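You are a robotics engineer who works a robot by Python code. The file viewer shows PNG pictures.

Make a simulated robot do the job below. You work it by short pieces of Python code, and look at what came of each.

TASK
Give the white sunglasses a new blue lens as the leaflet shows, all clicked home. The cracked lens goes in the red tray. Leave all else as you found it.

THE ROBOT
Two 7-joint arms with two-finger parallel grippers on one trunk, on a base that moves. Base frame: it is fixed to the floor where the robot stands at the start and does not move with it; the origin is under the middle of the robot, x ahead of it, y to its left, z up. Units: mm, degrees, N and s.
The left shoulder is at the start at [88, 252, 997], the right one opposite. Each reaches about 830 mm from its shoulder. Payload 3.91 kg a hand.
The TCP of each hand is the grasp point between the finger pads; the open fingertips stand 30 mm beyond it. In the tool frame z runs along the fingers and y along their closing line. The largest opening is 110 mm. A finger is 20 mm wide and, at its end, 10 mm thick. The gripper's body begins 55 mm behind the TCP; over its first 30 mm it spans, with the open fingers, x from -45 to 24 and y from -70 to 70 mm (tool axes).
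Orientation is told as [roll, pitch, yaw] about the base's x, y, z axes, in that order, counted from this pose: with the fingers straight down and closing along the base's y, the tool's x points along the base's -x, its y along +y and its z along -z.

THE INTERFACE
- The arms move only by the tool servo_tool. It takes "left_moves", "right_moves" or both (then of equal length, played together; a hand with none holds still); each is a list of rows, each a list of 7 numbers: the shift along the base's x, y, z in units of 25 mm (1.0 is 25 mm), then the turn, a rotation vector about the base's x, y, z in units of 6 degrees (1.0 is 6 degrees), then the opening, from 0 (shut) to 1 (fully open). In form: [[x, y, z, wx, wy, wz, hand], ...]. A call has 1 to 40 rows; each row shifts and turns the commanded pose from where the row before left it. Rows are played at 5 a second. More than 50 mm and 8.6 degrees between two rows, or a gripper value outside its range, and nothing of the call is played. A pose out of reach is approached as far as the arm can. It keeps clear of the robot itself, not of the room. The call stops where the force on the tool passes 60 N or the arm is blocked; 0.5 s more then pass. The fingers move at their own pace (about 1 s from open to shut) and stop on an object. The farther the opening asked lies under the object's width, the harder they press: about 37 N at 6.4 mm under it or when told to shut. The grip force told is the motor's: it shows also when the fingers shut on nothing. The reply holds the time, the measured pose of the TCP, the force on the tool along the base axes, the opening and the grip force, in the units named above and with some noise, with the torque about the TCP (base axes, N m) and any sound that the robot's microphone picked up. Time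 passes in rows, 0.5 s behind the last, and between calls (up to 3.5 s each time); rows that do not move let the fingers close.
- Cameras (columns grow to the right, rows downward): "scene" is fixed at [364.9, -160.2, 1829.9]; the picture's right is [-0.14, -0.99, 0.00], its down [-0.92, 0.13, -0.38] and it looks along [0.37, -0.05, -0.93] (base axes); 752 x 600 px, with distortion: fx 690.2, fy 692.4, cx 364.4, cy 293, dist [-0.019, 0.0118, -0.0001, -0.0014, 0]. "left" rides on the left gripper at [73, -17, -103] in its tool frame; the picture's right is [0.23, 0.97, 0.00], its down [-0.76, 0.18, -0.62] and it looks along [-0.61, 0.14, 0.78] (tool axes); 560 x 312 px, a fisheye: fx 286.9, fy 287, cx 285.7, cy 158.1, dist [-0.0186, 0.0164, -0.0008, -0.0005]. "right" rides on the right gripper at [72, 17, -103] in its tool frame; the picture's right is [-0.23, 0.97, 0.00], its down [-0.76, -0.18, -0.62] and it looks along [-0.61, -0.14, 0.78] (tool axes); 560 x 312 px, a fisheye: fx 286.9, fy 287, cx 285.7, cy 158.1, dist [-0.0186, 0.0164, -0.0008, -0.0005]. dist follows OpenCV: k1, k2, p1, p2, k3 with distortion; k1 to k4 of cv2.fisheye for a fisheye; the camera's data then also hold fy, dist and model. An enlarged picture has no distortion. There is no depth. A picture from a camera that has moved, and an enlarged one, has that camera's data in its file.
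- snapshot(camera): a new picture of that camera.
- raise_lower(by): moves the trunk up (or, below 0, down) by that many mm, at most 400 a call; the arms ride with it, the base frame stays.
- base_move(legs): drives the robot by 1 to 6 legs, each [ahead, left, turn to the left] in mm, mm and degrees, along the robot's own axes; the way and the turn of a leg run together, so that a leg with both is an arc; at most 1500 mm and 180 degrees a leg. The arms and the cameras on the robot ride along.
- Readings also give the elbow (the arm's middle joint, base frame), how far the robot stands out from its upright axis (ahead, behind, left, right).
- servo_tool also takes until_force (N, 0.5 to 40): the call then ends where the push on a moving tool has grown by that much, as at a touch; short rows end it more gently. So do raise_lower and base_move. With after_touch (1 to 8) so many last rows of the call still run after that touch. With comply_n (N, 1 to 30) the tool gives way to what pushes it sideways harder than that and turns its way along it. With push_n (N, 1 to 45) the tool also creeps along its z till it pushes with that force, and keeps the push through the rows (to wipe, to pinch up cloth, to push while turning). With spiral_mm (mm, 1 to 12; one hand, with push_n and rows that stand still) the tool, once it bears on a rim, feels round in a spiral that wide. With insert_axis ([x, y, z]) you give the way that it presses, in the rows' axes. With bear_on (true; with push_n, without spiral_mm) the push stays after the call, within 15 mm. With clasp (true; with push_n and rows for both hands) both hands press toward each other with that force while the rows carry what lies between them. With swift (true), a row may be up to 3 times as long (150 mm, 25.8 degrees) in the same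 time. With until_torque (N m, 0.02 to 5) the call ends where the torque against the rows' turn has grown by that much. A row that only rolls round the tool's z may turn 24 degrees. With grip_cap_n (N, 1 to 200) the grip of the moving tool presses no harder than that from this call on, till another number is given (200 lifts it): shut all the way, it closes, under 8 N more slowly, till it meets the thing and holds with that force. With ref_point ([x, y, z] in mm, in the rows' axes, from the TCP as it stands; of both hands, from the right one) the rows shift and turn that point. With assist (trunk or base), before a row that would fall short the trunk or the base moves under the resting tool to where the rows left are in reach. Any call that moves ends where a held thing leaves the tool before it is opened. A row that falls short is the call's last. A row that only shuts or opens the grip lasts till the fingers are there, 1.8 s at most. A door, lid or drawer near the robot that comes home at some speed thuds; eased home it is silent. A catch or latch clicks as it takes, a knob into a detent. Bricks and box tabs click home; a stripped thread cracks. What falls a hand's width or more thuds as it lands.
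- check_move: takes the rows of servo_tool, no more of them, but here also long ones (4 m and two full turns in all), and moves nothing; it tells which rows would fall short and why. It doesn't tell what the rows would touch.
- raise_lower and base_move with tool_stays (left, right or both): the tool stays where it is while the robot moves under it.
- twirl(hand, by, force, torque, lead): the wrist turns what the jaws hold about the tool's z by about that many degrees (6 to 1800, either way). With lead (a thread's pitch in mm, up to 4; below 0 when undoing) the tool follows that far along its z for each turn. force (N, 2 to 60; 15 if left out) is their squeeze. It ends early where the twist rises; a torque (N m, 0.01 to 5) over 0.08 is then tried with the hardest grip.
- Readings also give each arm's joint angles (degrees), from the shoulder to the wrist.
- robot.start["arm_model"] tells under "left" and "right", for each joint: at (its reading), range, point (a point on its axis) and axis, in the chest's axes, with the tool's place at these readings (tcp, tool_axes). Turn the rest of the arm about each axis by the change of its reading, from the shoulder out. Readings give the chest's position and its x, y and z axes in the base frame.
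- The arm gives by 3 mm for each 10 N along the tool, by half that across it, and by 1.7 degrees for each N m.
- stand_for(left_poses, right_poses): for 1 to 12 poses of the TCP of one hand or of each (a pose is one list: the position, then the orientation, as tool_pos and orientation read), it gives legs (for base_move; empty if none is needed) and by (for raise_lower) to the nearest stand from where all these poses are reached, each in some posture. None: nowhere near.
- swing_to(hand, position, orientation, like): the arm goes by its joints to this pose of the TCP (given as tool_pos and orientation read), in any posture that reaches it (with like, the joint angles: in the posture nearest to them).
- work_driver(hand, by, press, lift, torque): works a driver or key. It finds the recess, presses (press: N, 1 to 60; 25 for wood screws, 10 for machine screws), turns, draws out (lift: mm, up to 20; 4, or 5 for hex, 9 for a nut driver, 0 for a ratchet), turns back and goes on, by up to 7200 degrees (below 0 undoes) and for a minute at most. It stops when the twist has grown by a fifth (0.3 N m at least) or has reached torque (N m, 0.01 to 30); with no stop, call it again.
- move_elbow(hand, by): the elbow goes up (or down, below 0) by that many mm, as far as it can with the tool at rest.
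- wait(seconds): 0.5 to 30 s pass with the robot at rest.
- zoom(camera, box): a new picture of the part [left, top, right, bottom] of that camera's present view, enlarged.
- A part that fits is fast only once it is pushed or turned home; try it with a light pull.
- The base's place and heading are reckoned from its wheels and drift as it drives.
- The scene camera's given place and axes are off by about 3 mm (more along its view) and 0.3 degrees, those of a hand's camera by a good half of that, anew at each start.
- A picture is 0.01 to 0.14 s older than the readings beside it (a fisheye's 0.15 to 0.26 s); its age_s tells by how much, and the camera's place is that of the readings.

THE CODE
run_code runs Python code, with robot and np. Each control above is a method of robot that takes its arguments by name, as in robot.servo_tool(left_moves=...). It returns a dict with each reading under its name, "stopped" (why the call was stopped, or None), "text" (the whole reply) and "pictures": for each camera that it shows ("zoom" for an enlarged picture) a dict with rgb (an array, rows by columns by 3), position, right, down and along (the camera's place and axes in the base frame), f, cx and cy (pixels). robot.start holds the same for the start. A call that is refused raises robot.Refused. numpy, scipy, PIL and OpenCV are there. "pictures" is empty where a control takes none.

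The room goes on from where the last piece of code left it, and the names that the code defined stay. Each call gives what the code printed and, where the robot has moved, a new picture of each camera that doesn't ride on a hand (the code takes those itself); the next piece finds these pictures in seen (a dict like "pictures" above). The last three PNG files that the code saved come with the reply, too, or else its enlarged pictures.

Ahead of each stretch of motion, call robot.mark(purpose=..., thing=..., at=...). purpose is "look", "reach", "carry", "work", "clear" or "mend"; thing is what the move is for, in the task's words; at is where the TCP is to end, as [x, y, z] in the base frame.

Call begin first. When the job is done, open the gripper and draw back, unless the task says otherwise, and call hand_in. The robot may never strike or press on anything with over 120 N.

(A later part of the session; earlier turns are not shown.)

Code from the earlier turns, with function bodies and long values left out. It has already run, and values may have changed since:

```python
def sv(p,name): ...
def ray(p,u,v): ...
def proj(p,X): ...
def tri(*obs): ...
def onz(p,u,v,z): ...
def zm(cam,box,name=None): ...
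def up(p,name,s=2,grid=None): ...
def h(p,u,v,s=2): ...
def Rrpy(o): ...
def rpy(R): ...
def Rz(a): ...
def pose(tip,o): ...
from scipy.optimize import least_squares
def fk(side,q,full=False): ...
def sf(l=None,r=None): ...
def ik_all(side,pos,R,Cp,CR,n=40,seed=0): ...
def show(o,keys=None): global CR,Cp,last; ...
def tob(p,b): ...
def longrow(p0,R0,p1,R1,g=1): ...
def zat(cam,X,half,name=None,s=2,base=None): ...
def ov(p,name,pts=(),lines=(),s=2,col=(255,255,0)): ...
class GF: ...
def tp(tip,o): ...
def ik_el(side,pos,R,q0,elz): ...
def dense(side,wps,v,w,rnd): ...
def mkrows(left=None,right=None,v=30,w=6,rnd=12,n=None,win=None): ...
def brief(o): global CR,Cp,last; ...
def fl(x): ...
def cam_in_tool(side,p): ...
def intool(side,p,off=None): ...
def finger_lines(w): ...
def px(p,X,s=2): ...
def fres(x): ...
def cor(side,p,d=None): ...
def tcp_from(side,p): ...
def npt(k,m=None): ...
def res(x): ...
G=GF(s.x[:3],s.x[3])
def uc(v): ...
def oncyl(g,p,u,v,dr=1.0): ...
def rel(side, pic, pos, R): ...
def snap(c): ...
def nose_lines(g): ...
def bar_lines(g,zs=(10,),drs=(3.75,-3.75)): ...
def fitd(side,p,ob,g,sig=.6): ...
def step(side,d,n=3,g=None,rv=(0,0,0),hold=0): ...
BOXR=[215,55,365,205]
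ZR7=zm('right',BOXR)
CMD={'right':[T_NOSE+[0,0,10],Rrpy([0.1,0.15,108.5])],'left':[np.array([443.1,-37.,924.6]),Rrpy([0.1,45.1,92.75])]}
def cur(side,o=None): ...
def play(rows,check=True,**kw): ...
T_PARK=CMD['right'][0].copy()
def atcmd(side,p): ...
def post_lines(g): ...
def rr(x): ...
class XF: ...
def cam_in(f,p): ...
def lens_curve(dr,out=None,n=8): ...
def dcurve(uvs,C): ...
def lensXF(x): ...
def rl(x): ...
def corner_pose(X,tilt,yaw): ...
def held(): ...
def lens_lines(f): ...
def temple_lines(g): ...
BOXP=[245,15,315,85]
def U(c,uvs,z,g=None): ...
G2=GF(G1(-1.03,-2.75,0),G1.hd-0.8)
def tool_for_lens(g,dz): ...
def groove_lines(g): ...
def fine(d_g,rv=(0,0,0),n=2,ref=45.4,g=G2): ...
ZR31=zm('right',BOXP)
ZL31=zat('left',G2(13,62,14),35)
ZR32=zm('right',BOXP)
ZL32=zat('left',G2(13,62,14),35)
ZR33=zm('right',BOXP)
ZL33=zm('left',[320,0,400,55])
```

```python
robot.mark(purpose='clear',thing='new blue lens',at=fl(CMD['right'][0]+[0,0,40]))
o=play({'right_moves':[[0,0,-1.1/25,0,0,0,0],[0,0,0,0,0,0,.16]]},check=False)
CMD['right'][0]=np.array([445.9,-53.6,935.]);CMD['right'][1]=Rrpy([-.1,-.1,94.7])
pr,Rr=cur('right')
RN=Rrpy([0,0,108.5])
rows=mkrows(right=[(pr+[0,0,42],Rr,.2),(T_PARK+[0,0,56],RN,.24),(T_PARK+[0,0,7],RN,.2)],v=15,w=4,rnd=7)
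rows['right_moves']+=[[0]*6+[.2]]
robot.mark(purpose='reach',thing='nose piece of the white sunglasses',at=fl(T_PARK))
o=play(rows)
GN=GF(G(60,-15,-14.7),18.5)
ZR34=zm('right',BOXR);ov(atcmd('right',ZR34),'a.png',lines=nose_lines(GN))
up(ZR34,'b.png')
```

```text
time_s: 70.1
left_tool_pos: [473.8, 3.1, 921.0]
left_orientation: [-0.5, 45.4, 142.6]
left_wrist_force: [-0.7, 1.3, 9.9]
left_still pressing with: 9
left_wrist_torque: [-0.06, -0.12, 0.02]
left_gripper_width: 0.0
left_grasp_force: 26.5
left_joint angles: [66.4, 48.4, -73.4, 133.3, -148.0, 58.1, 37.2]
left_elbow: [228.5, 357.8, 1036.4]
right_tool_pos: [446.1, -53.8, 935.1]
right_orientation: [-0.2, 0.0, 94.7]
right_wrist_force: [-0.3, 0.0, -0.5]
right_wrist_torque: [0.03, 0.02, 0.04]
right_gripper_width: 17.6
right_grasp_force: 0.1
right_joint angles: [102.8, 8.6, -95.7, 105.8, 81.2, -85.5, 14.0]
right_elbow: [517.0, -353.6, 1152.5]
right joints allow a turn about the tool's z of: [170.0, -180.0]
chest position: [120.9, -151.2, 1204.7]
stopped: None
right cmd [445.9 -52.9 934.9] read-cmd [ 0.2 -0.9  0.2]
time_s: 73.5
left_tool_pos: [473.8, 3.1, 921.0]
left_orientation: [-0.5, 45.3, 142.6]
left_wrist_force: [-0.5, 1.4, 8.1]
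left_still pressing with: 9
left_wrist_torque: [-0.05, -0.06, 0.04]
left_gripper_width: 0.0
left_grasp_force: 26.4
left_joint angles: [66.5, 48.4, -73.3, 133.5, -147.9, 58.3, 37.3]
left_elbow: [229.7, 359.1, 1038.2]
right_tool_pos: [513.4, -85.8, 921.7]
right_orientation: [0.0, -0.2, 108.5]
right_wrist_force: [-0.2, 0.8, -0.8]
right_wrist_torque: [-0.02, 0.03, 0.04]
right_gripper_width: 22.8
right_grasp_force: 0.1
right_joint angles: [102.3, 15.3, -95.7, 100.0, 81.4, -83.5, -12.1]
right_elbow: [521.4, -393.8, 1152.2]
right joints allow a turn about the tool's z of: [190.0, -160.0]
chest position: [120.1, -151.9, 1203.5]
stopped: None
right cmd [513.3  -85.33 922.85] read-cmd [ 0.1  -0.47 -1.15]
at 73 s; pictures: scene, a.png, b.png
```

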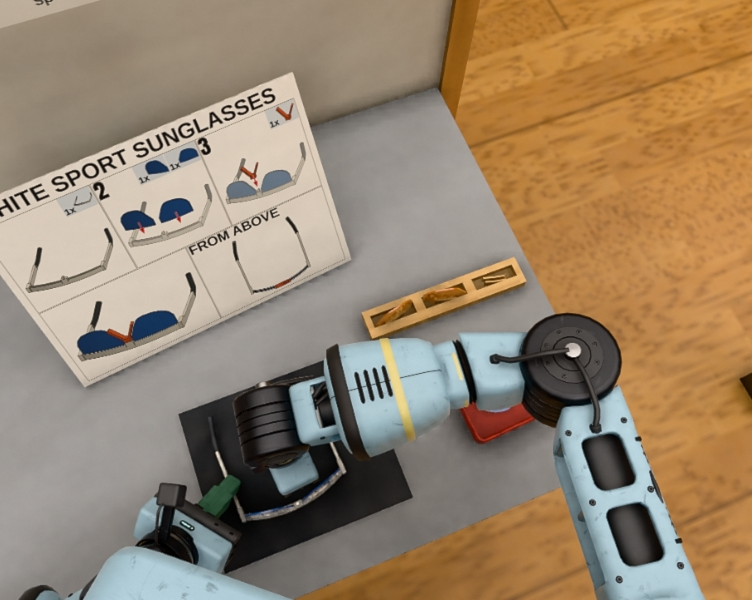

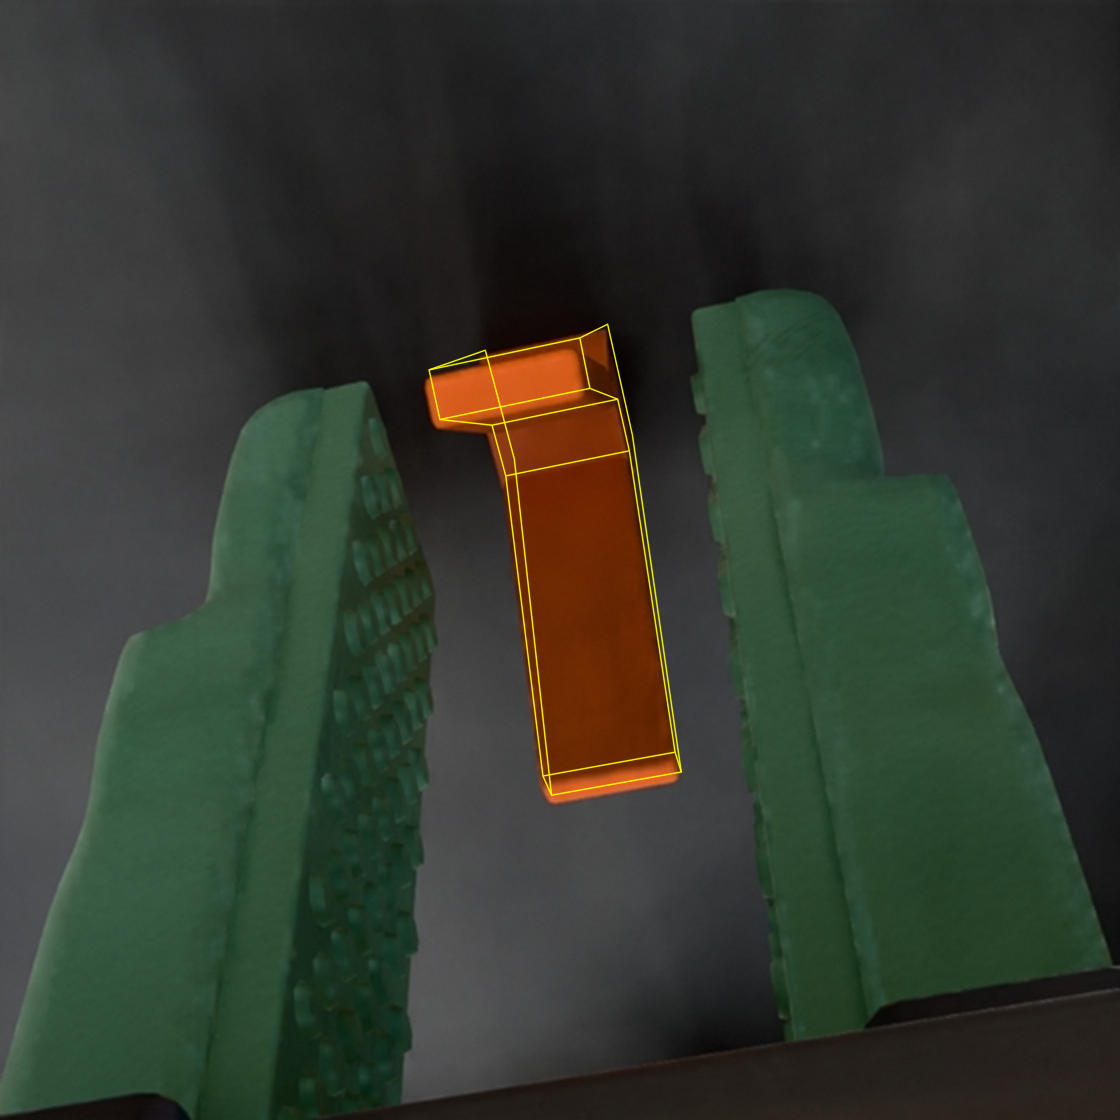

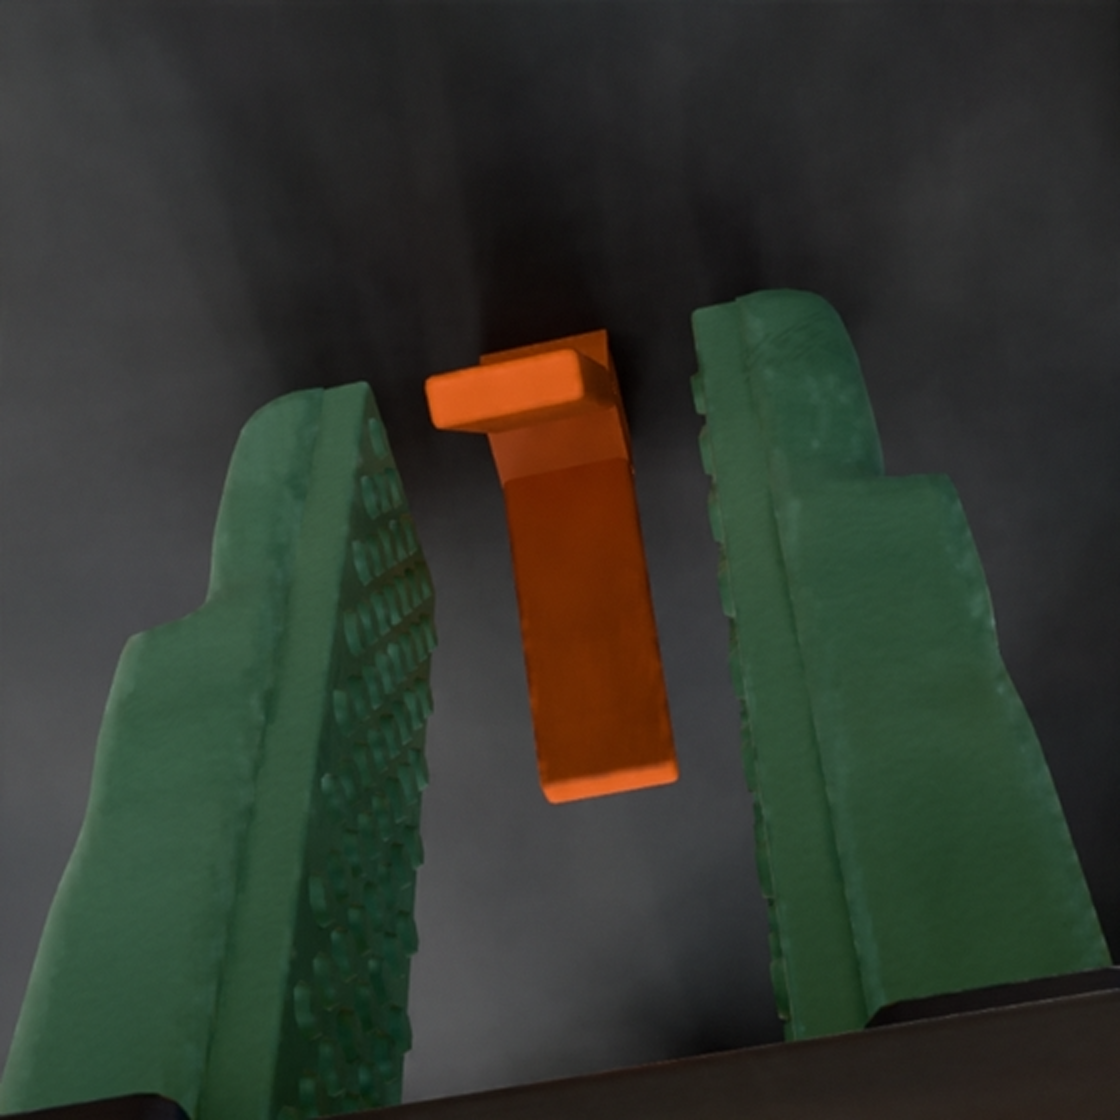

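```python
def fit_tool(p,ob,x0=(0.4,0,34),yaw=True):
    q=intool('right',p)
    def r(x):
        Rt=Rrpy([0,0,90+x[3]]).T
        return np.r_[np.concatenate([(px(q,x[:3]+Rt@(npt(k)-[0,0,14.7]))[0]-uv)/2 for k,uv in ob.items()]),x[3]/1]
    s=least_squares(r,np.r_[x0,0]);return s.x,np.sqrt(np.mean(s.fun**2))
x,e=fit_tool(ZR34,dict(oBR=(423,379),oFR=(575,347),iBR=(434,431),iFR=(586,399),oFL=(679,781),oBL=(549,805),bFR=(606,329),bBR=(480,356),cBL=(502,484),cFL=(628,457)));print(x,e)
x7,e=fit_tool(ZR7,dict(oBR=(417,416),oFR=(577,383),iBR=(428,468),iFR=(586,435),oFL=(682,826),oBL=(547,851),bFR=(604,359),bBR=(475,385)));print(x7,e)
d=CMD['right'][1]@(x[:3]-x7[:3]);print(d)
if abs(d[2]+6)<1.5:
    o=play(step('right',d,3,g=.14))
    o=play({'right_moves':[[0,0,0,0,0,0,0]]},check=False)
    ZR35=zm('right',BOXR);up(ZR35,'a.png',1)
    if 9<last['right_gripper_width']<10.5:
        pr,Rr=cur('right')
        G3=GF(G2(.5,.4,0),G2.hd)
        RS=Rrpy([0,0,G3.hd+90]);T_SEAT=G3(0,0,14.7)-RS@x7[:3];print(T_SEAT)
        rows=mkrows(right=[(pr+[0,0,52],Rr,0),(T_SEAT+[0,0,38],RS,0),(T_SEAT+[0,0,10],RS,0)],v=14,rnd=8)
        rows['right_moves']+=[[0]*7]*2
        robot.mark(purpose='carry',thing='nose piece of the white sunglasses',at=fl(T_SEAT))
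        o=play(rows)
        ZR36=zm('right',BOXR);up(ZR36,'b.png')
        BOXN=[262,75,322,135]
        ZR37=zm('right',BOXN);up(ZR37,'c.png')
        ZL37=zat('left',G3(0,0,20),30);up(ZL37,'d.png')
```

```text
[-0.04  0.07 39.42 -0.23] 0.5207411664956205
[ 0.45  0.01 33.66 -0.04] 0.5149254768629894
[-0.22  0.45 -5.76]
time_s: 74.3
left_tool_pos: [473.8, 3.1, 921.0]
left_orientation: [-0.5, 45.3, 142.6]
left_wrist_force: [0.4, 0.2, 8.2]
left_still pressing with: 9
left_wrist_torque: [-0.07, -0.1, -0.01]
left_gripper_width: 0.0
left_grasp_force: 26.6
left_joint angles: [66.5, 48.4, -73.3, 133.5, -147.9, 58.3, 37.3]
left_elbow: [229.7, 359.1, 1038.2]
right_tool_pos: [513.3, -86.0, 916.9]
right_orientation: [0.0, -0.1, 108.4]
right_wrist_force: [0.1, -0.1, 0.4]
right_wrist_torque: [0.01, -0.02, 0.01]
right_gripper_width: 16.1
right_grasp_force: 0.1
right_joint angles: [101.8, 15.2, -96.1, 99.7, 80.7, -83.1, -12.1]
right_elbow: [519.2, -393.2, 1149.2]
right joints allow a turn about the tool's z of: [190.0, -160.0]
chest position: [120.1, -151.8, 1203.5]
stopped: None
right cmd [513.08 -84.89 917.08] read-cmd [ 0.22 -1.11 -0.18]
time_s: 74.9
left_tool_pos: [473.8, 3.1, 921.0]
left_orientation: [-0.5, 45.3, 142.6]
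left_wrist_force: [0.1, 0.1, 8.1]
left_mean force: [-0.08, 0.55, 8.4]
left_still pressing with: 9
left_wrist_torque: [-0.03, -0.13, 0.01]
left_gripper_width: 0.0
left_grasp_force: 26.1
left_joint angles: [66.5, 48.4, -73.3, 133.5, -147.9, 58.3, 37.3]
left_elbow: [229.7, 359.1, 1038.2]
right_tool_pos: [512.9, -86.0, 917.1]
right_orientation: [-0.1, -0.1, 108.5]
right_wrist_force: [0.0, 0.4, 0.4]
right_mean force: [0.15, -0.15, 0.2]
right_wrist_torque: [-0.01, -0.02, 0.01]
right_gripper_width: 9.5
right_grasp_force: 36.8
right_joint angles: [101.8, 15.2, -96.1, 99.9, 80.7, -83.1, -12.0]
right_elbow: [519.2, -393.2, 1149.2]
right joints allow a turn about the tool's z of: [190.0, -160.0]
chest position: [120.1, -151.9, 1203.5]
stopped: None
right cmd [513.08 -84.89 917.08] read-cmd [-0.18 -1.11  0.02]
[452.62 -89.36 930.51]
time_s: 78.0
left_tool_pos: [473.8, 3.0, 921.0]
left_orientation: [-0.5, 45.3, 142.6]
left_wrist_force: [-0.7, 0.6, 8.5]
left_mean force: [0.03, 1.07, 8.6]
left_still pressing with: 9
left_wrist_torque: [-0.08, -0.08, -0.03]
left_gripper_width: 0.0
left_grasp_force: 27.2
left_joint angles: [66.4, 48.4, -73.3, 133.4, -148.0, 58.3, 37.2]
left_elbow: [228.4, 357.9, 1036.5]
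right_tool_pos: [452.1, -88.9, 939.5]
right_orientation: [0.3, 0.1, 107.4]
right_wrist_force: [0.4, -0.7, 0.3]
right_mean force: [0.11, 0.18, -0.03]
right_wrist_torque: [0.03, -0.01, 0.0]
right_gripper_width: 9.6
right_grasp_force: 37.5
right_joint angles: [103.0, 14.9, -95.1, 111.2, 81.6, -86.1, 0.4]
right_elbow: [518.4, -390.8, 1153.4]
right joints allow a turn about the tool's z of: [180.0, -170.0]
chest position: [119.9, -151.9, 1204.0]
stopped: None
right cmd [452.62 -89.36 940.51] read-cmd [-0.52  0.46 -1.01]
at 78 s; pictures: scene, b.png, c.png, d.png
```

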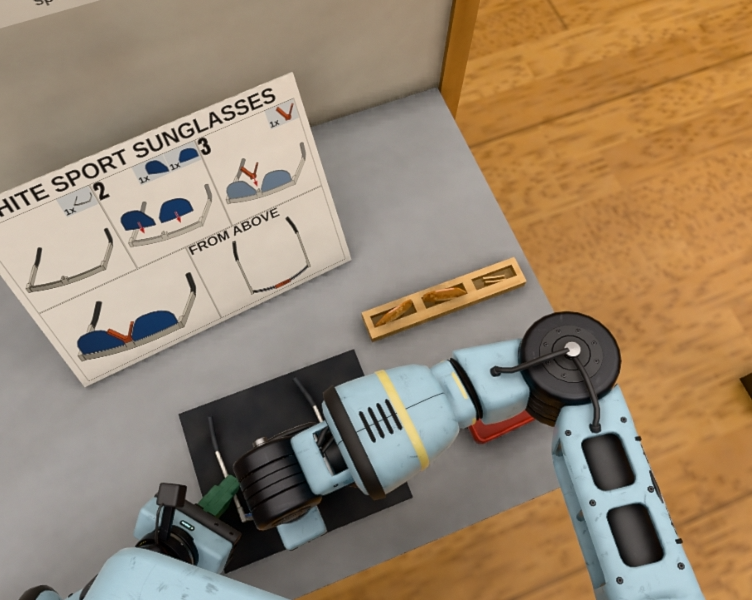

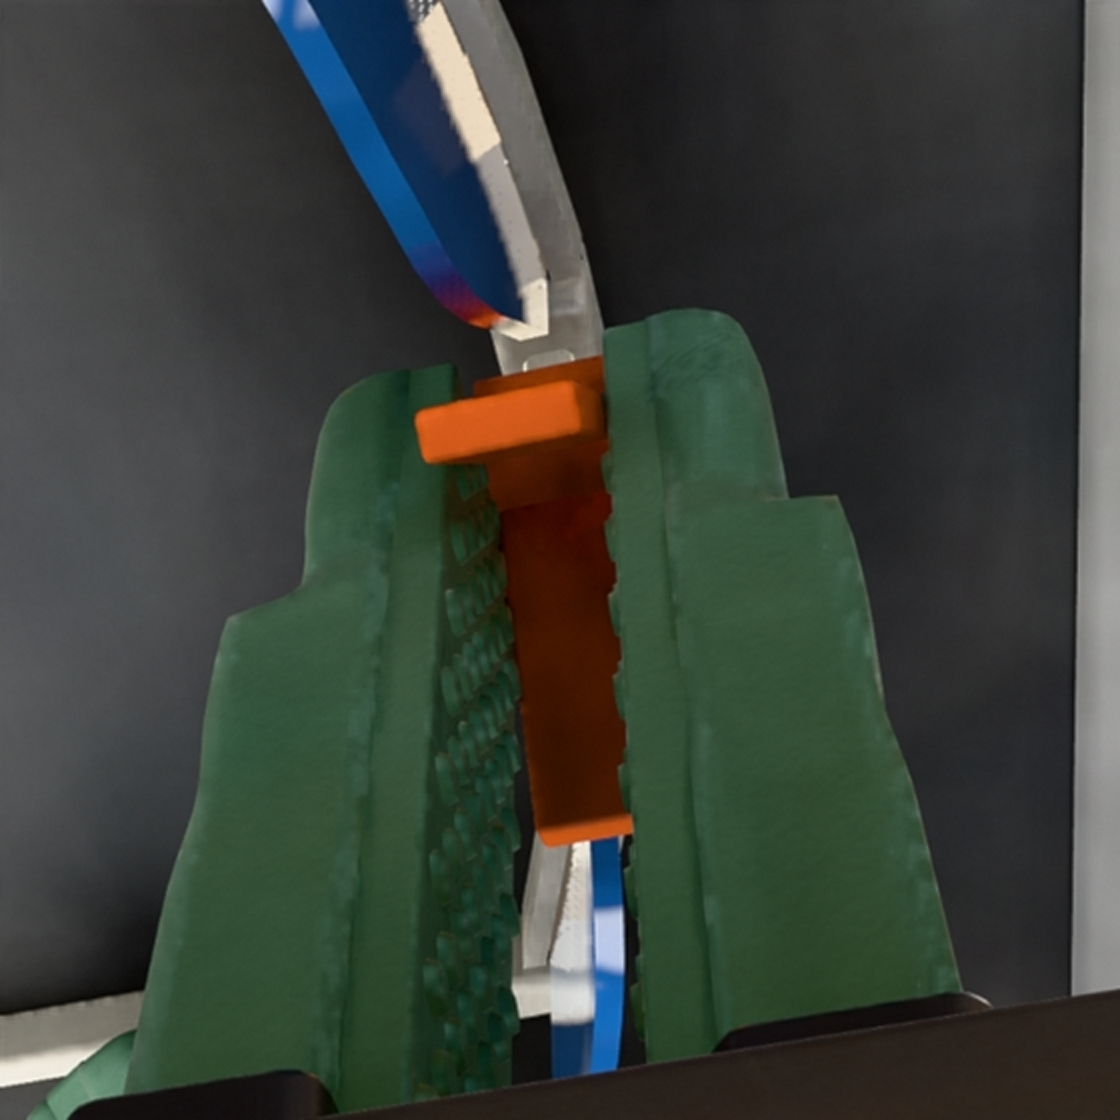

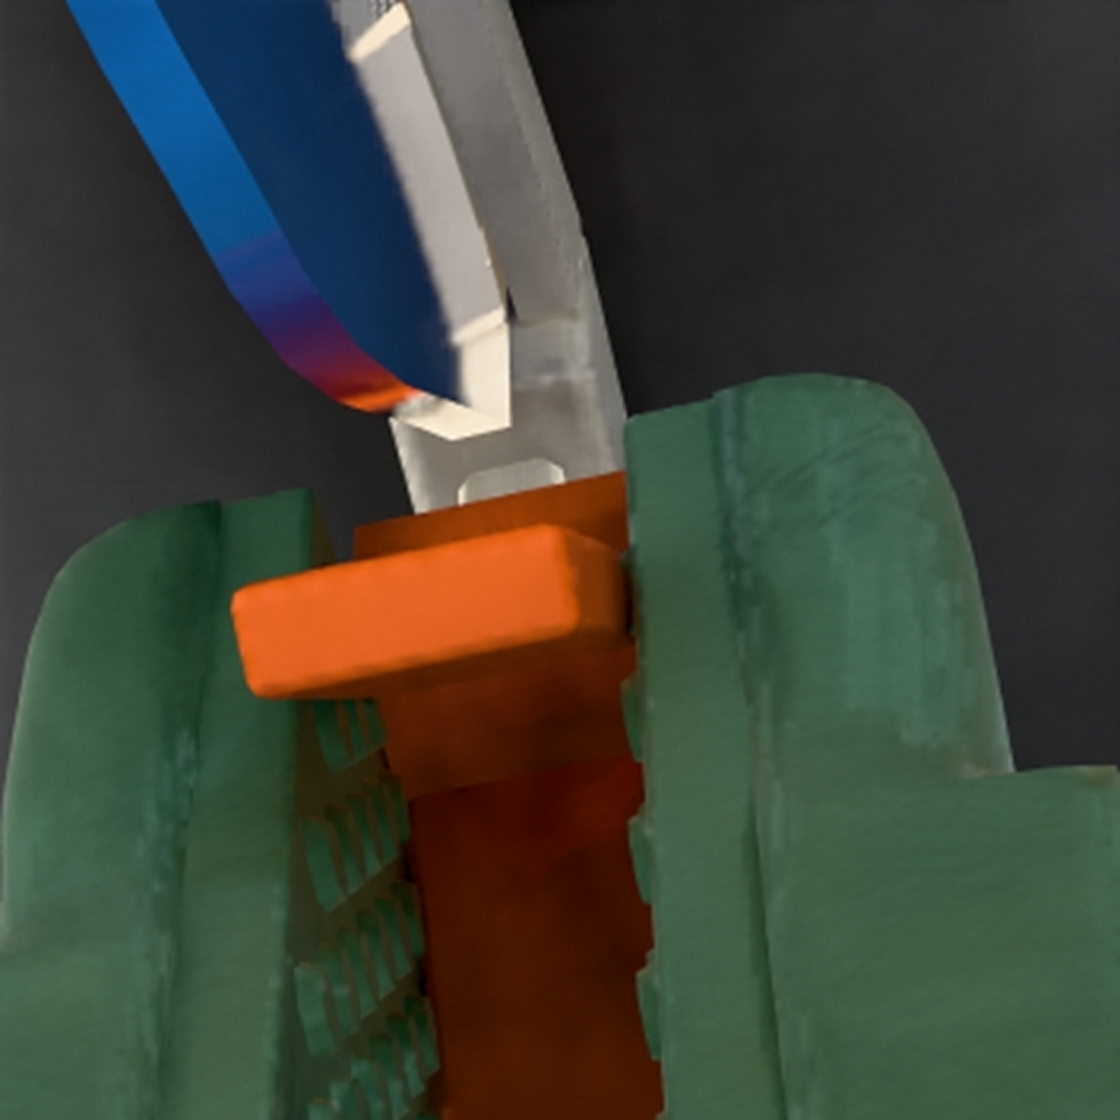

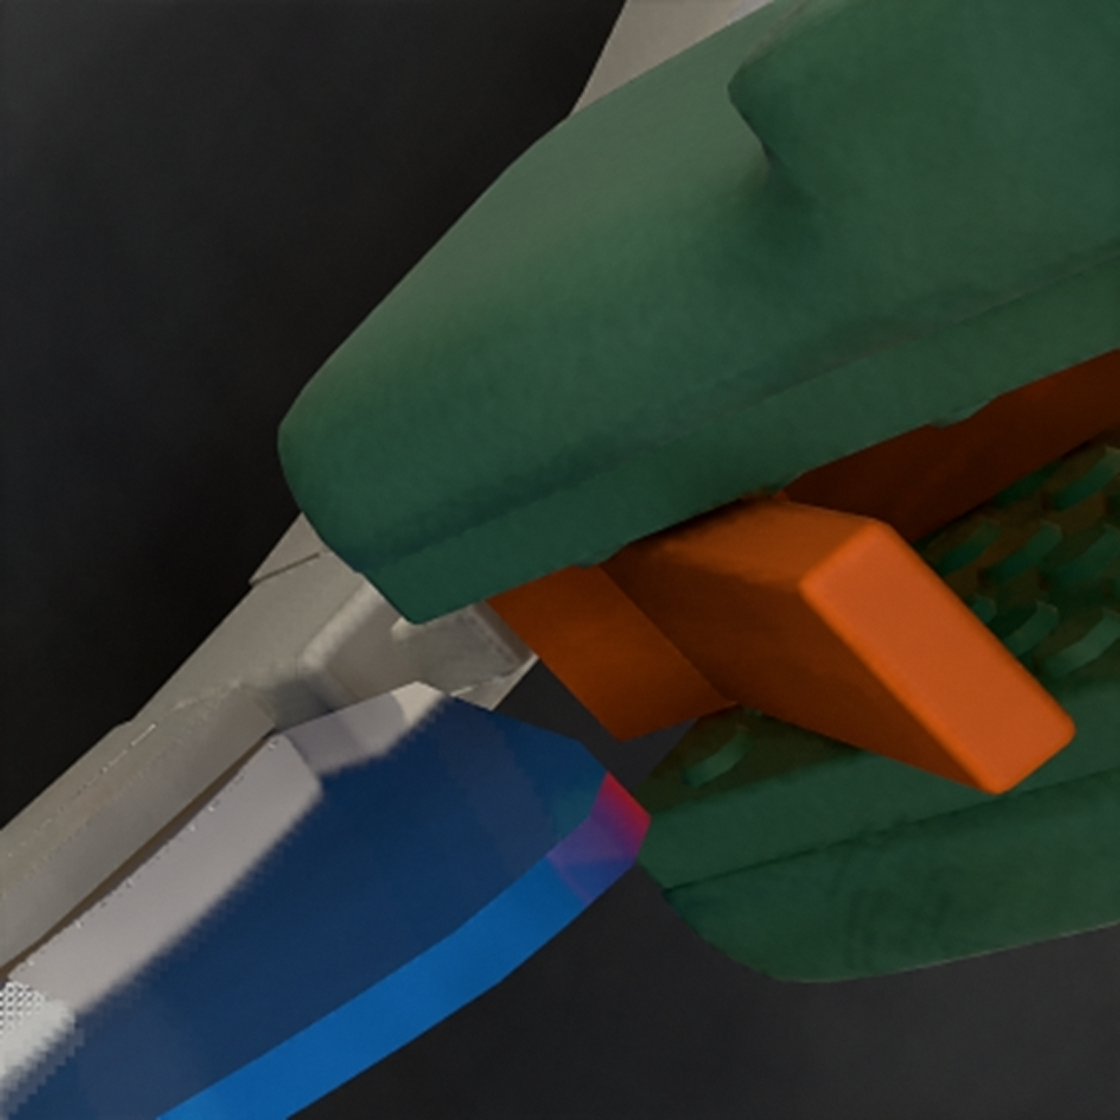

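```python
def nose_off(pr_,fr,nr,pl_,fl_,nl,g=G3):
    def r(x):
        cR=atcmd('right',pr_);cR['position']=cR['position']+x[3:6];cL=cor('left',pl_,x[6:9]);rr=[]
        for c,fo,no in ((cR,fr,nr),(cL,fl_,nl)):
            for X,uv in fo: rr+=list((px(c,g.w(X))[0]-uv)/2)
            for k,uv in no.items(): rr+=list((px(c,g.w(npt(k)+x[:3]))[0]-uv)/(2 if k[0]=='b' else 6))
        return np.r_[rr,x[3:]/1.0]
    s=least_squares(r,np.r_[0,0,8,np.zeros(6)]);print('nose offset',s.x[:3],'cams',s.x[3:],np.round(s.fun,1));return s.x[:3]
# calibrate the lens corner against the seated nose piece (picture from before it was pulled)
q=cam_in(XF(x7[:3]-Rrpy([0,0,90]).T@[0,0,14.7],Rrpy([0,0,90]).T),intool('right',ZR7))
print('seated: lens front foot at post',onz(*h(q,551,326),10),'bar front',onz(*h(q,593,320),10),onz(*h(q,588,290),0))
d0=nose_off(ZR37,[((1.4,-5.6,19),(455,441)),((-.8,-5.6,19),(511,426))],dict(bBR=(355,527),oBR=(230,591),oFR=(562,521),iBR=(253,700),iFR=(581,628)),
 ZL37,[((1.4,5.6,19),(420,682)),((-.8,5.6,19),(450,712))][:1],dict(bFL=(620,741),oBL=(797,590),iBL=(878,515),oFL=(1001,797),iFL=(1077,733)))
c37=atcmd('right',ZR37)
print('now: lens foot',U(c37,[(509,312)],10,G3),'bar bottom',U(c37,[(581,222)],0,G3),'peg base',U(c37,[(458,490),(474,471),(545,459),(565,473)],14.7,G3),'post back edge',U(c37,[(390,420),(416,512)],14.7,G3),'lens corner',U(c37,[(455,441),(511,426)],19,G3))
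for z in (23,24,25): print(z,U(c37,[(355,527),(626,470)],z,G3))
cl37=cor('left',ZL37)
print('L post front edge',U(cl37,[(537,660),(495,708)],14.7,G3),'bar back bottom ends',U(cl37,[(249,582),(128,722)],0,G3),'lens corner',U(cl37,[(420,682)],19,G3))
for z in (23,24,25): print(z,U(cl37,[(620,741),(486,599)],z,G3))
```

```text
seated: lens front foot at post [-1.12 -6.39 10.  ] bar front [-4.39 -6.15 10.  ] [-3.79 -4.11  0.  ]
nose offset [ 0.19 -0.44  9.47] cams [ 0.02 -0.26 -0.19  0.48  0.83  0.86] [-0.  -0.6  0.8  0.8  0.2  0.4 -0.6 -0.6 -0.9 -0.4 -0.4 -0.7 -0.3  0.1 -0.4 -0.8 -1.1 -0.3  1.   0.1  1.1  1.1  0.   1.   1.1  0.5  0.  -0.3 -0.2
  0.5  0.8  0.9]
now: lens foot [[-0.76 -5.77 10.  ]] bar bottom [[-3.55 -4.49  0.  ]] peg base [[ 2.35 -1.12 14.7 ]
 [ 1.56 -1.77 14.7 ]
 [-1.23 -1.64 14.7 ]
 [-1.85 -0.89 14.7 ]] post back edge [[ 4.22 -4.57 14.7 ]
 [ 4.15 -0.57 14.7 ]] lens corner [[ 1.5  -5.21 19.  ]
 [-0.68 -5.33 19.  ]]
23 [[ 5.41 -4.58 23.  ]
 [-4.79 -4.59 23.  ]]
24 [[ 5.26 -5.08 24.  ]
 [-4.86 -5.08 24.  ]]
25 [[ 5.12 -5.57 25.  ]
 [-4.93 -5.58 25.  ]]
L post front edge [[-3.74 -2.53 14.7 ]
 [-3.78  0.61 14.7 ]] bar back bottom ends [[ 3.93 -5.41  0.  ]
 [ 3.61  4.35  0.  ]] lens corner [[ 0.93  5.61 19.  ]]
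23 [[-5.65  3.64 23.  ]
 [ 2.58  3.68 23.  ]]
24 [[-5.26  4.42 24.  ]
 [ 2.91  4.45 24.  ]]
25 [[-4.86  5.19 25.  ]
 [ 3.25  5.22 25.  ]]
at 78 s; pictures: none, as the robot has not moved
```

```python
robot.mark(purpose='work',thing='nose piece of the white sunglasses (press it home)',at=fl(T_SEAT))
rows=fine([0,.35,-3.6],n=3,g=G3);rows['right_moves']+=[[0,0,-.7/25,0,0,0,0]]*5+[[0]*7]*2
o=play(rows,until_force=3)
ZR38=zm('right',BOXN);up(ZR38,'a.png')
ZL38=zat('left',G3(0,0,20),30);up(ZL38,'b.png')
```

```text
time_s: 80.2
left_tool_pos: [473.8, 3.0, 921.0]
left_orientation: [-0.5, 45.3, 142.6]
left_wrist_force: [0.3, -0.2, 8.4]
left_mean force: [0.42, 0.52, 8.54]
left_still pressing with: 9
left_wrist_torque: [-0.06, -0.09, -0.01]
left_gripper_width: 0.0
left_grasp_force: 26.3
left_joint angles: [66.4, 48.4, -73.3, 133.4, -148.0, 58.3, 37.2]
left_elbow: [228.4, 357.9, 1036.5]
right_tool_pos: [453.3, -89.5, 932.6]
right_orientation: [0.3, 0.0, 107.4]
right_wrist_force: [-0.7, 1.4, 0.0]
right_mean force: [-0.75, 1.41, 0.72]
right_wrist_torque: [0.06, 0.04, 0.01]
right_gripper_width: 9.6
right_grasp_force: 36.6
right_joint angles: [102.3, 14.9, -95.6, 110.9, 80.8, -85.6, 0.2]
right_elbow: [517.5, -389.4, 1153.5]
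right joints allow a turn about the tool's z of: [180.0, -170.0]
chest position: [119.9, -151.7, 1204.0]
stopped: None
right cmd [452.52 -89.03 933.41] read-cmd [ 0.78 -0.47 -0.81]
at 80 s; pictures: scene, a.png, b.png
```

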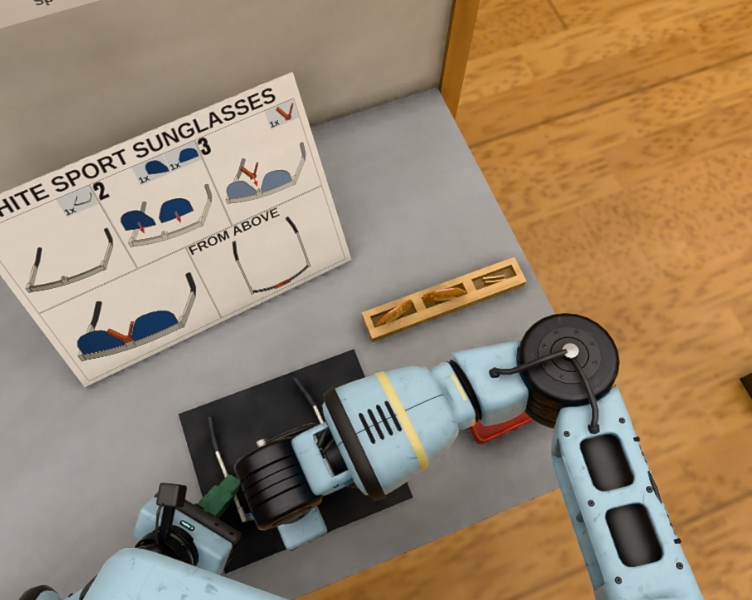

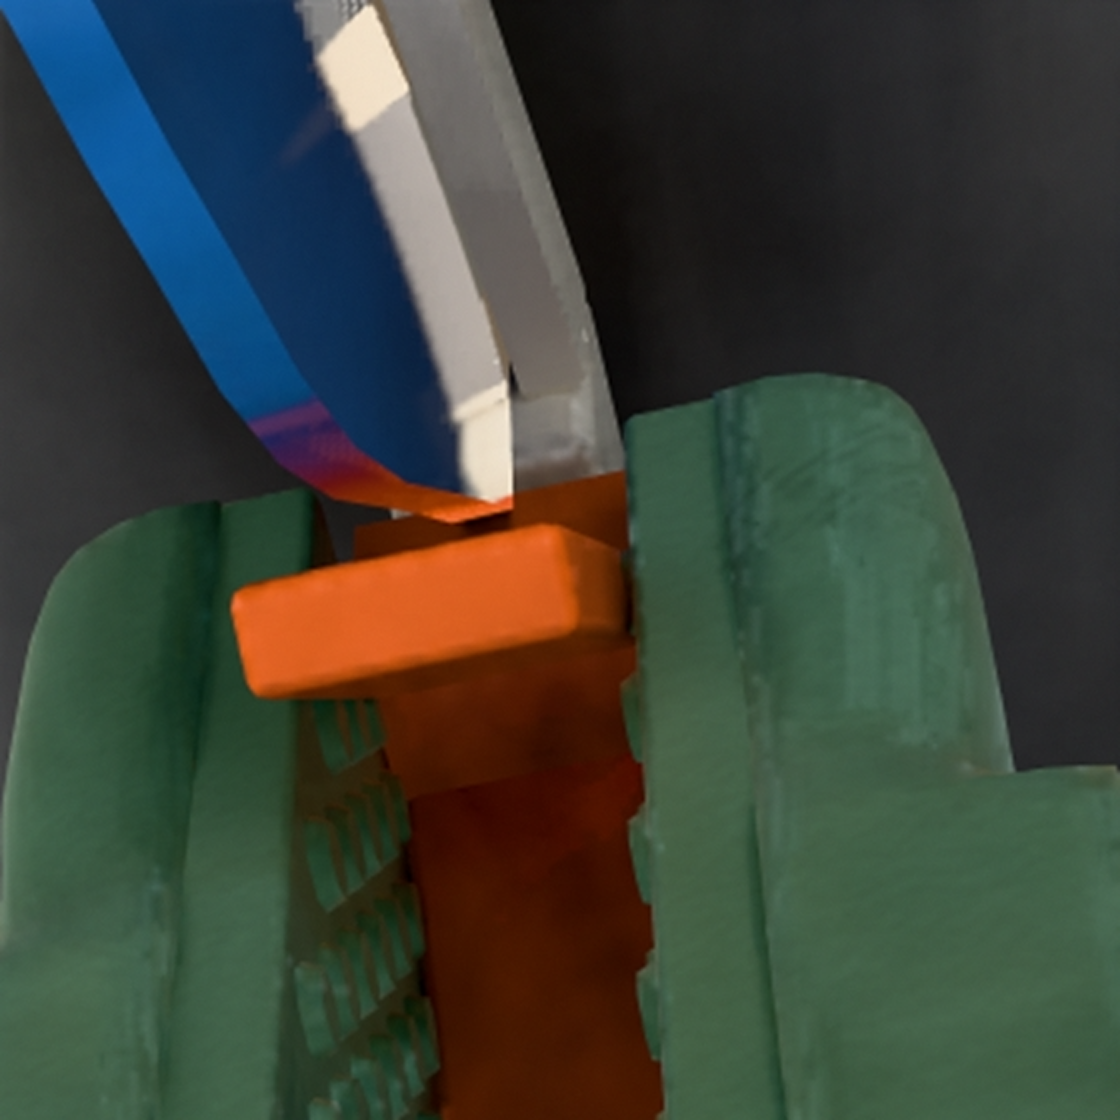

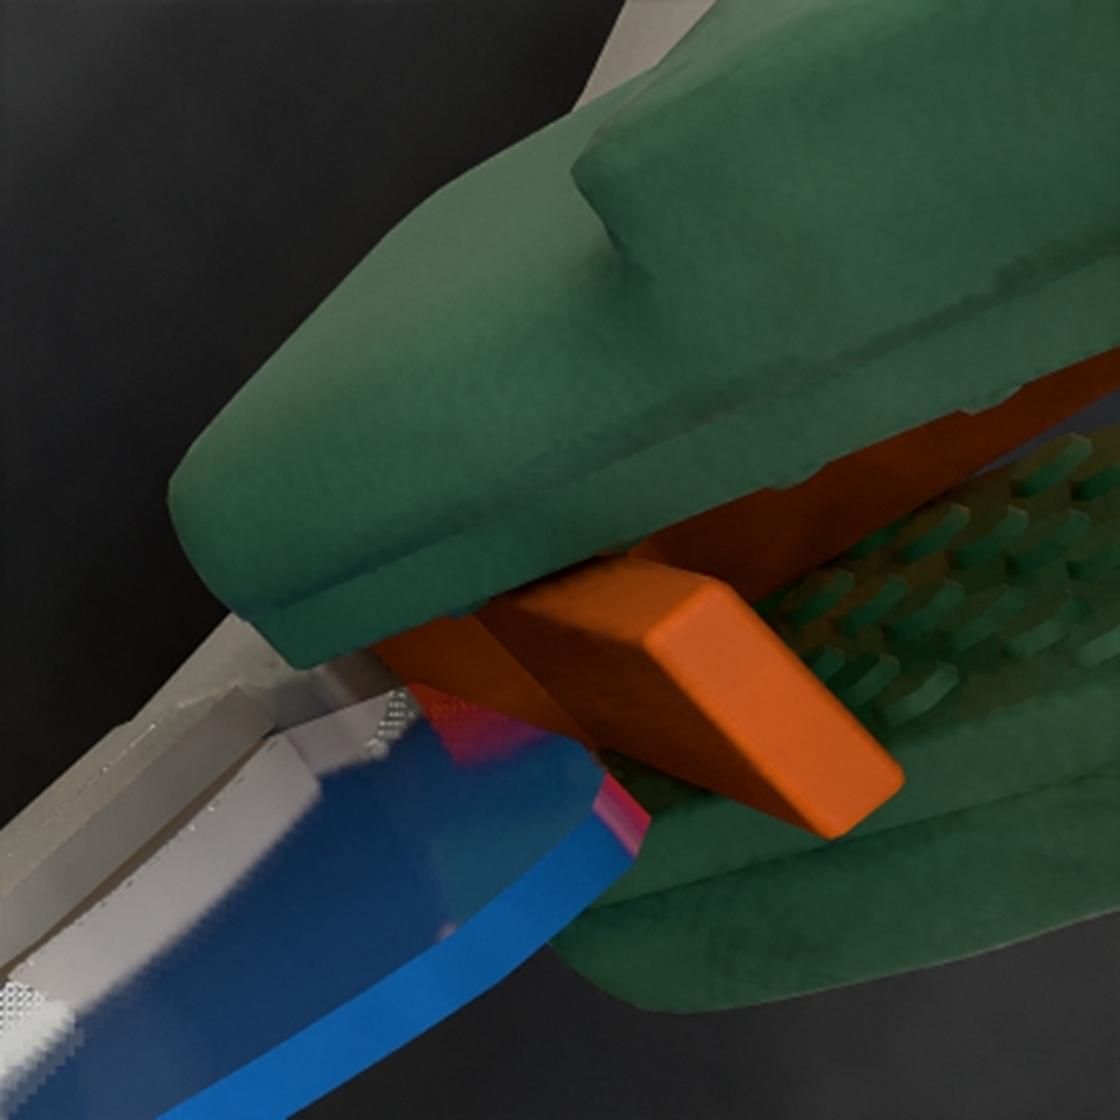

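```python
NRo=dict(bBR=(355,527),oBR=(230,591),oFR=(562,521),iBR=(253,700),iFR=(581,628))
d1=nose_off(ZR38,[((1.4,-5.6,19),(454,524)),((-.8,-5.6,19),(512,510))],NRo,ZL38,[((1.4,5.6,19),(420,682))],dict(oBL=(641,644),iBL=(720,578),oFL=(833,843),iFL=(907,781)))
if d1[2]<3.3 and np.abs(d1[:2]).max()<.9:
    rows=step('right',[-.15,.3,-.6],1);rows['right_moves']+=[[0,0,-1/25,0,0,0,0]]*12
    o=play(rows,until_force=15)
    ZR39=zm('right',BOXR);up(ZR39,'a.png')
    ZL39=zat('left',G3(0,0,20),30);up(ZL39,'b.png')
```

```text
nose offset [ 0.25 -0.24  2.35] cams [ 0.1  -0.42 -0.13  0.36  0.54  0.33] [ 0.  -0.3  0.9  0.5  0.1  0.4 -0.6 -0.6 -0.9 -0.4 -0.5 -0.7 -0.4  0.1 -0.5 -1.   0.4  0.4  0.1  0.6 -0.   1.   0.6  0.7  0.1 -0.4 -0.1  0.4  0.5
  0.3]
time_s: 82.8
left_tool_pos: [473.8, 2.9, 921.0]
left_orientation: [-0.5, 45.3, 142.6]
left_wrist_force: [-0.3, -0.5, 7.1]
left_still pressing with: 9
left_wrist_torque: [-0.09, -0.06, 0.02]
left_gripper_width: 0.0
left_grasp_force: 26.1
left_joint angles: [66.4, 48.3, -73.3, 133.4, -148.0, 58.3, 37.3]
left_elbow: [228.0, 358.6, 1037.0]
right_tool_pos: [452.7, -88.7, 930.4]
right_orientation: [0.1, -0.1, 107.3]
right_wrist_force: [-1.9, 1.1, -0.6]
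right_wrist_torque: [0.06, 0.0, 0.03]
right_gripper_width: 9.6
right_grasp_force: 36.9
right_joint angles: [102.0, 14.9, -95.8, 110.9, 80.2, -85.4, 0.3]
right_elbow: [519.2, -390.6, 1150.8]
right joints allow a turn about the tool's z of: [180.0, -170.0]
chest position: [119.8, -151.8, 1203.9]
heard: snap
stopped in row 10 (right hand): the force on the tool changed by as much as was asked; the commanded pose now lies on the row's line, as far along as the tool got
stopped: stopped in row 10 (right hand): the force on the tool changed by as much as was asked; the commanded pose now lies on the row's line, as far along as the tool got
right cmd [452.37 -88.73 920.81] read-cmd [0.33 0.03 9.59]
  (cmd reset to reading)
at 83 s; pictures: scene, a.png, b.png
```

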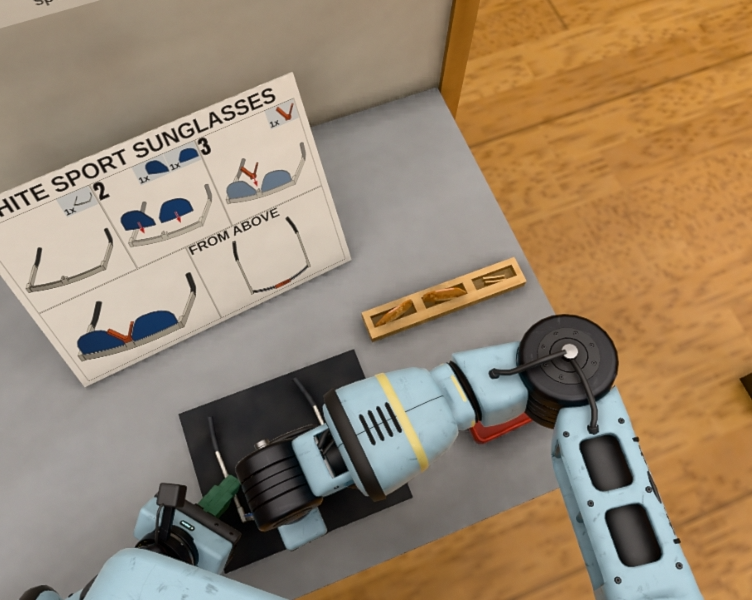

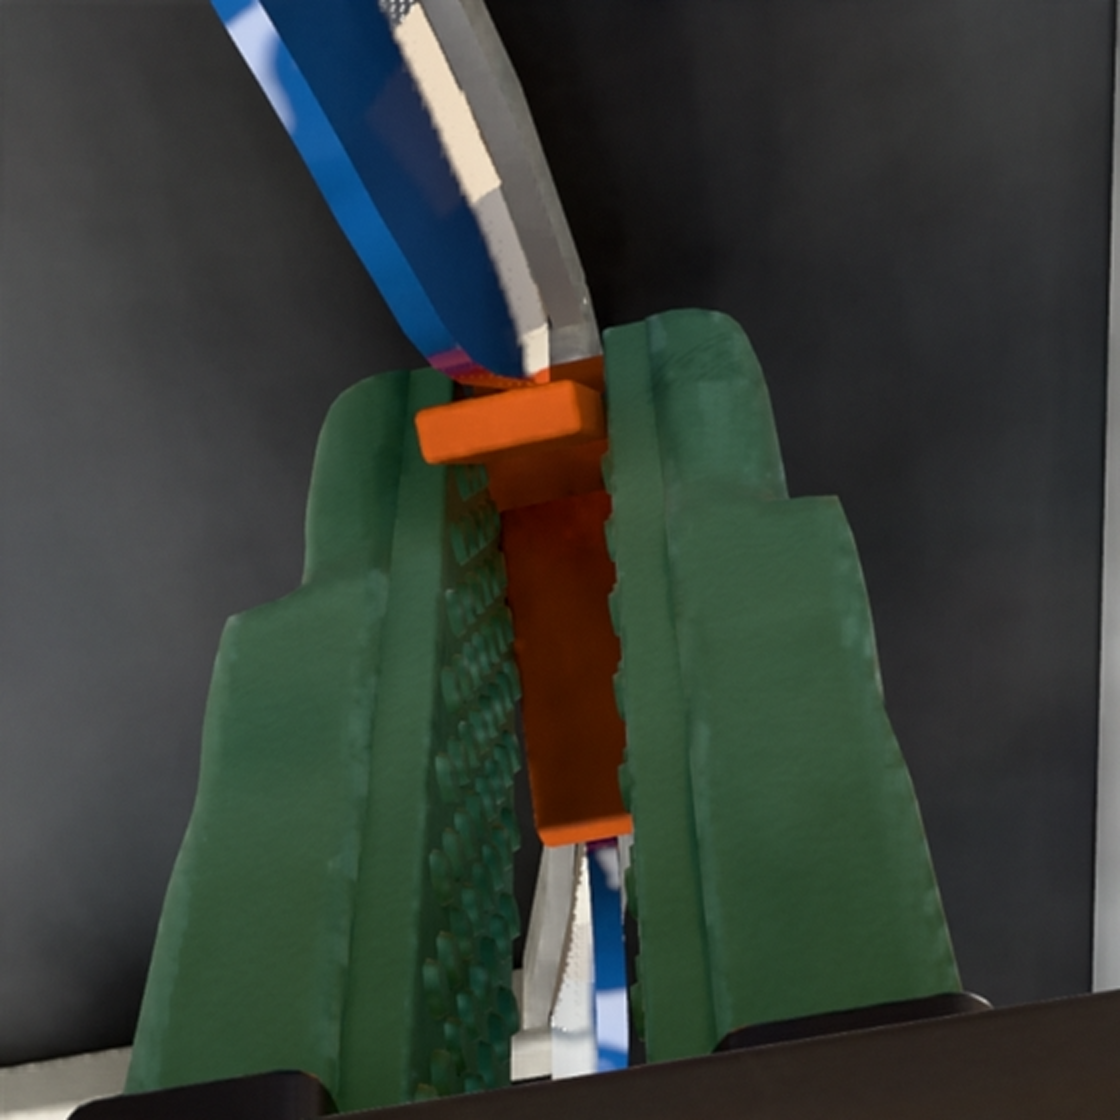

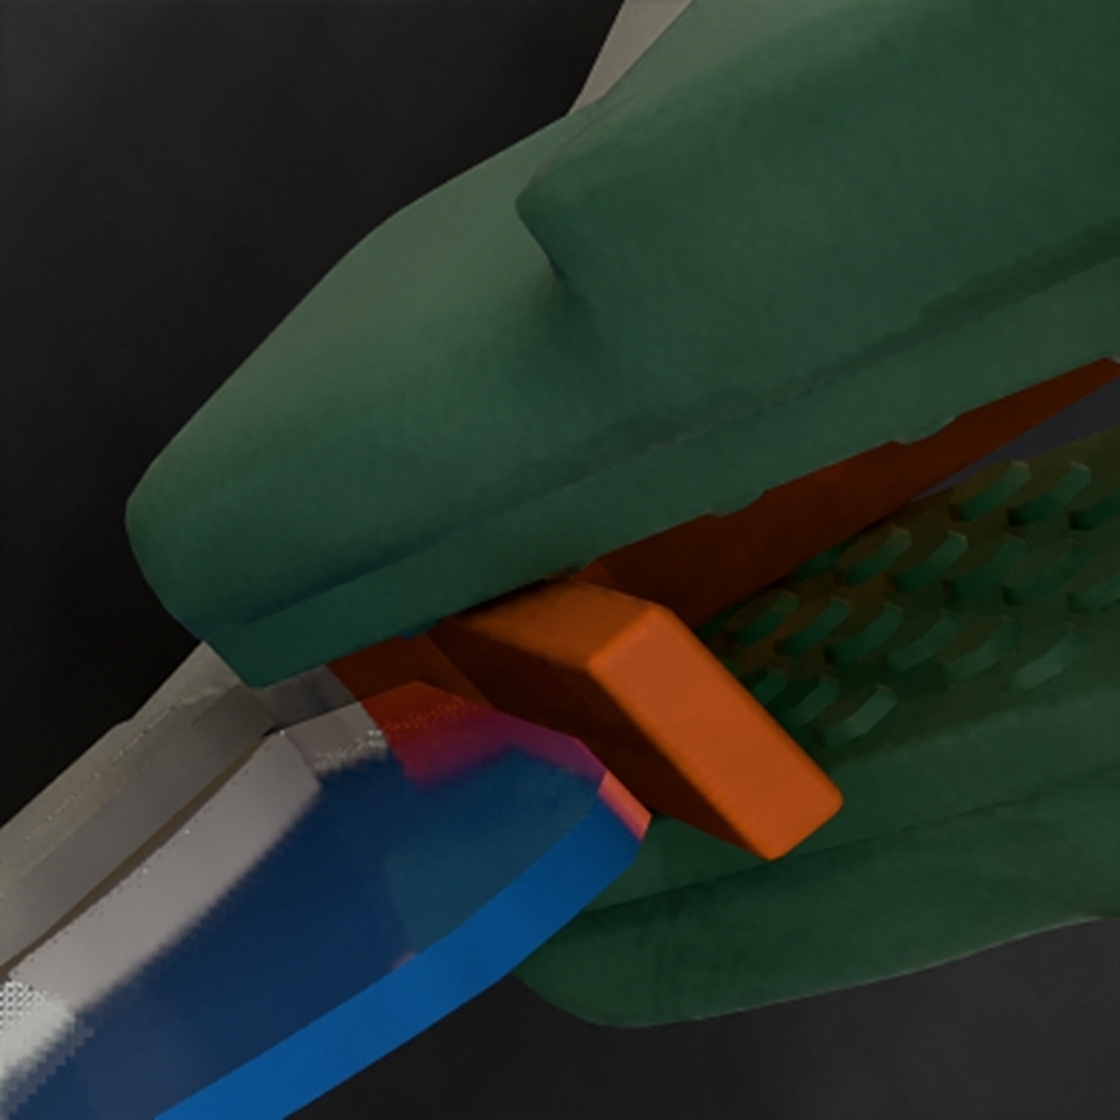

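```python
robot.mark(purpose='work',thing='nose piece of the white sunglasses (light pull to check)',at=fl(CMD['right'][0]+[0,0,1]))
o=play({'right_moves':[[0,0,.5/25,0,0,0,0]]*2+[[0]*7]*3},check=False)
ZR40=zm('right',BOXR);up(ZR40,'a.png')
ZL40=zat('left',G3(0,0,20),30);up(ZL40,'b.png')
```

```text
time_s: 83.8
left_tool_pos: [473.9, 2.9, 921.0]
left_orientation: [-0.5, 45.3, 142.6]
left_wrist_force: [0.0, 0.1, 9.1]
left_mean force: [-0.27, 0.29, 8.21]
left_still pressing with: 9
left_wrist_torque: [-0.04, -0.07, 0.02]
left_gripper_width: 0.0
left_grasp_force: 26.6
left_joint angles: [66.4, 48.3, -73.3, 133.4, -148.0, 58.3, 37.2]
left_elbow: [226.7, 359.8, 1036.2]
right_tool_pos: [452.7, -88.6, 930.8]
right_orientation: [0.1, 0.3, 107.3]
right_wrist_force: [0.3, 1.0, -2.5]
right_mean force: [0.15, 1.0, -2.65]
right_wrist_torque: [-0.09, -0.05, 0.06]
right_gripper_width: 9.6
right_grasp_force: 37.2
right_joint angles: [102.1, 14.7, -95.8, 110.9, 80.2, -85.6, 0.4]
right_elbow: [516.0, -388.6, 1149.6]
right joints allow a turn about the tool's z of: [180.0, -170.0]
chest position: [120.1, -151.7, 1204.0]
stopped: None
right cmd [452.7 -88.7 931.4] read-cmd [ 0.   0.1 -0.6]
at 84 s; pictures: scene, a.png, b.png
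```

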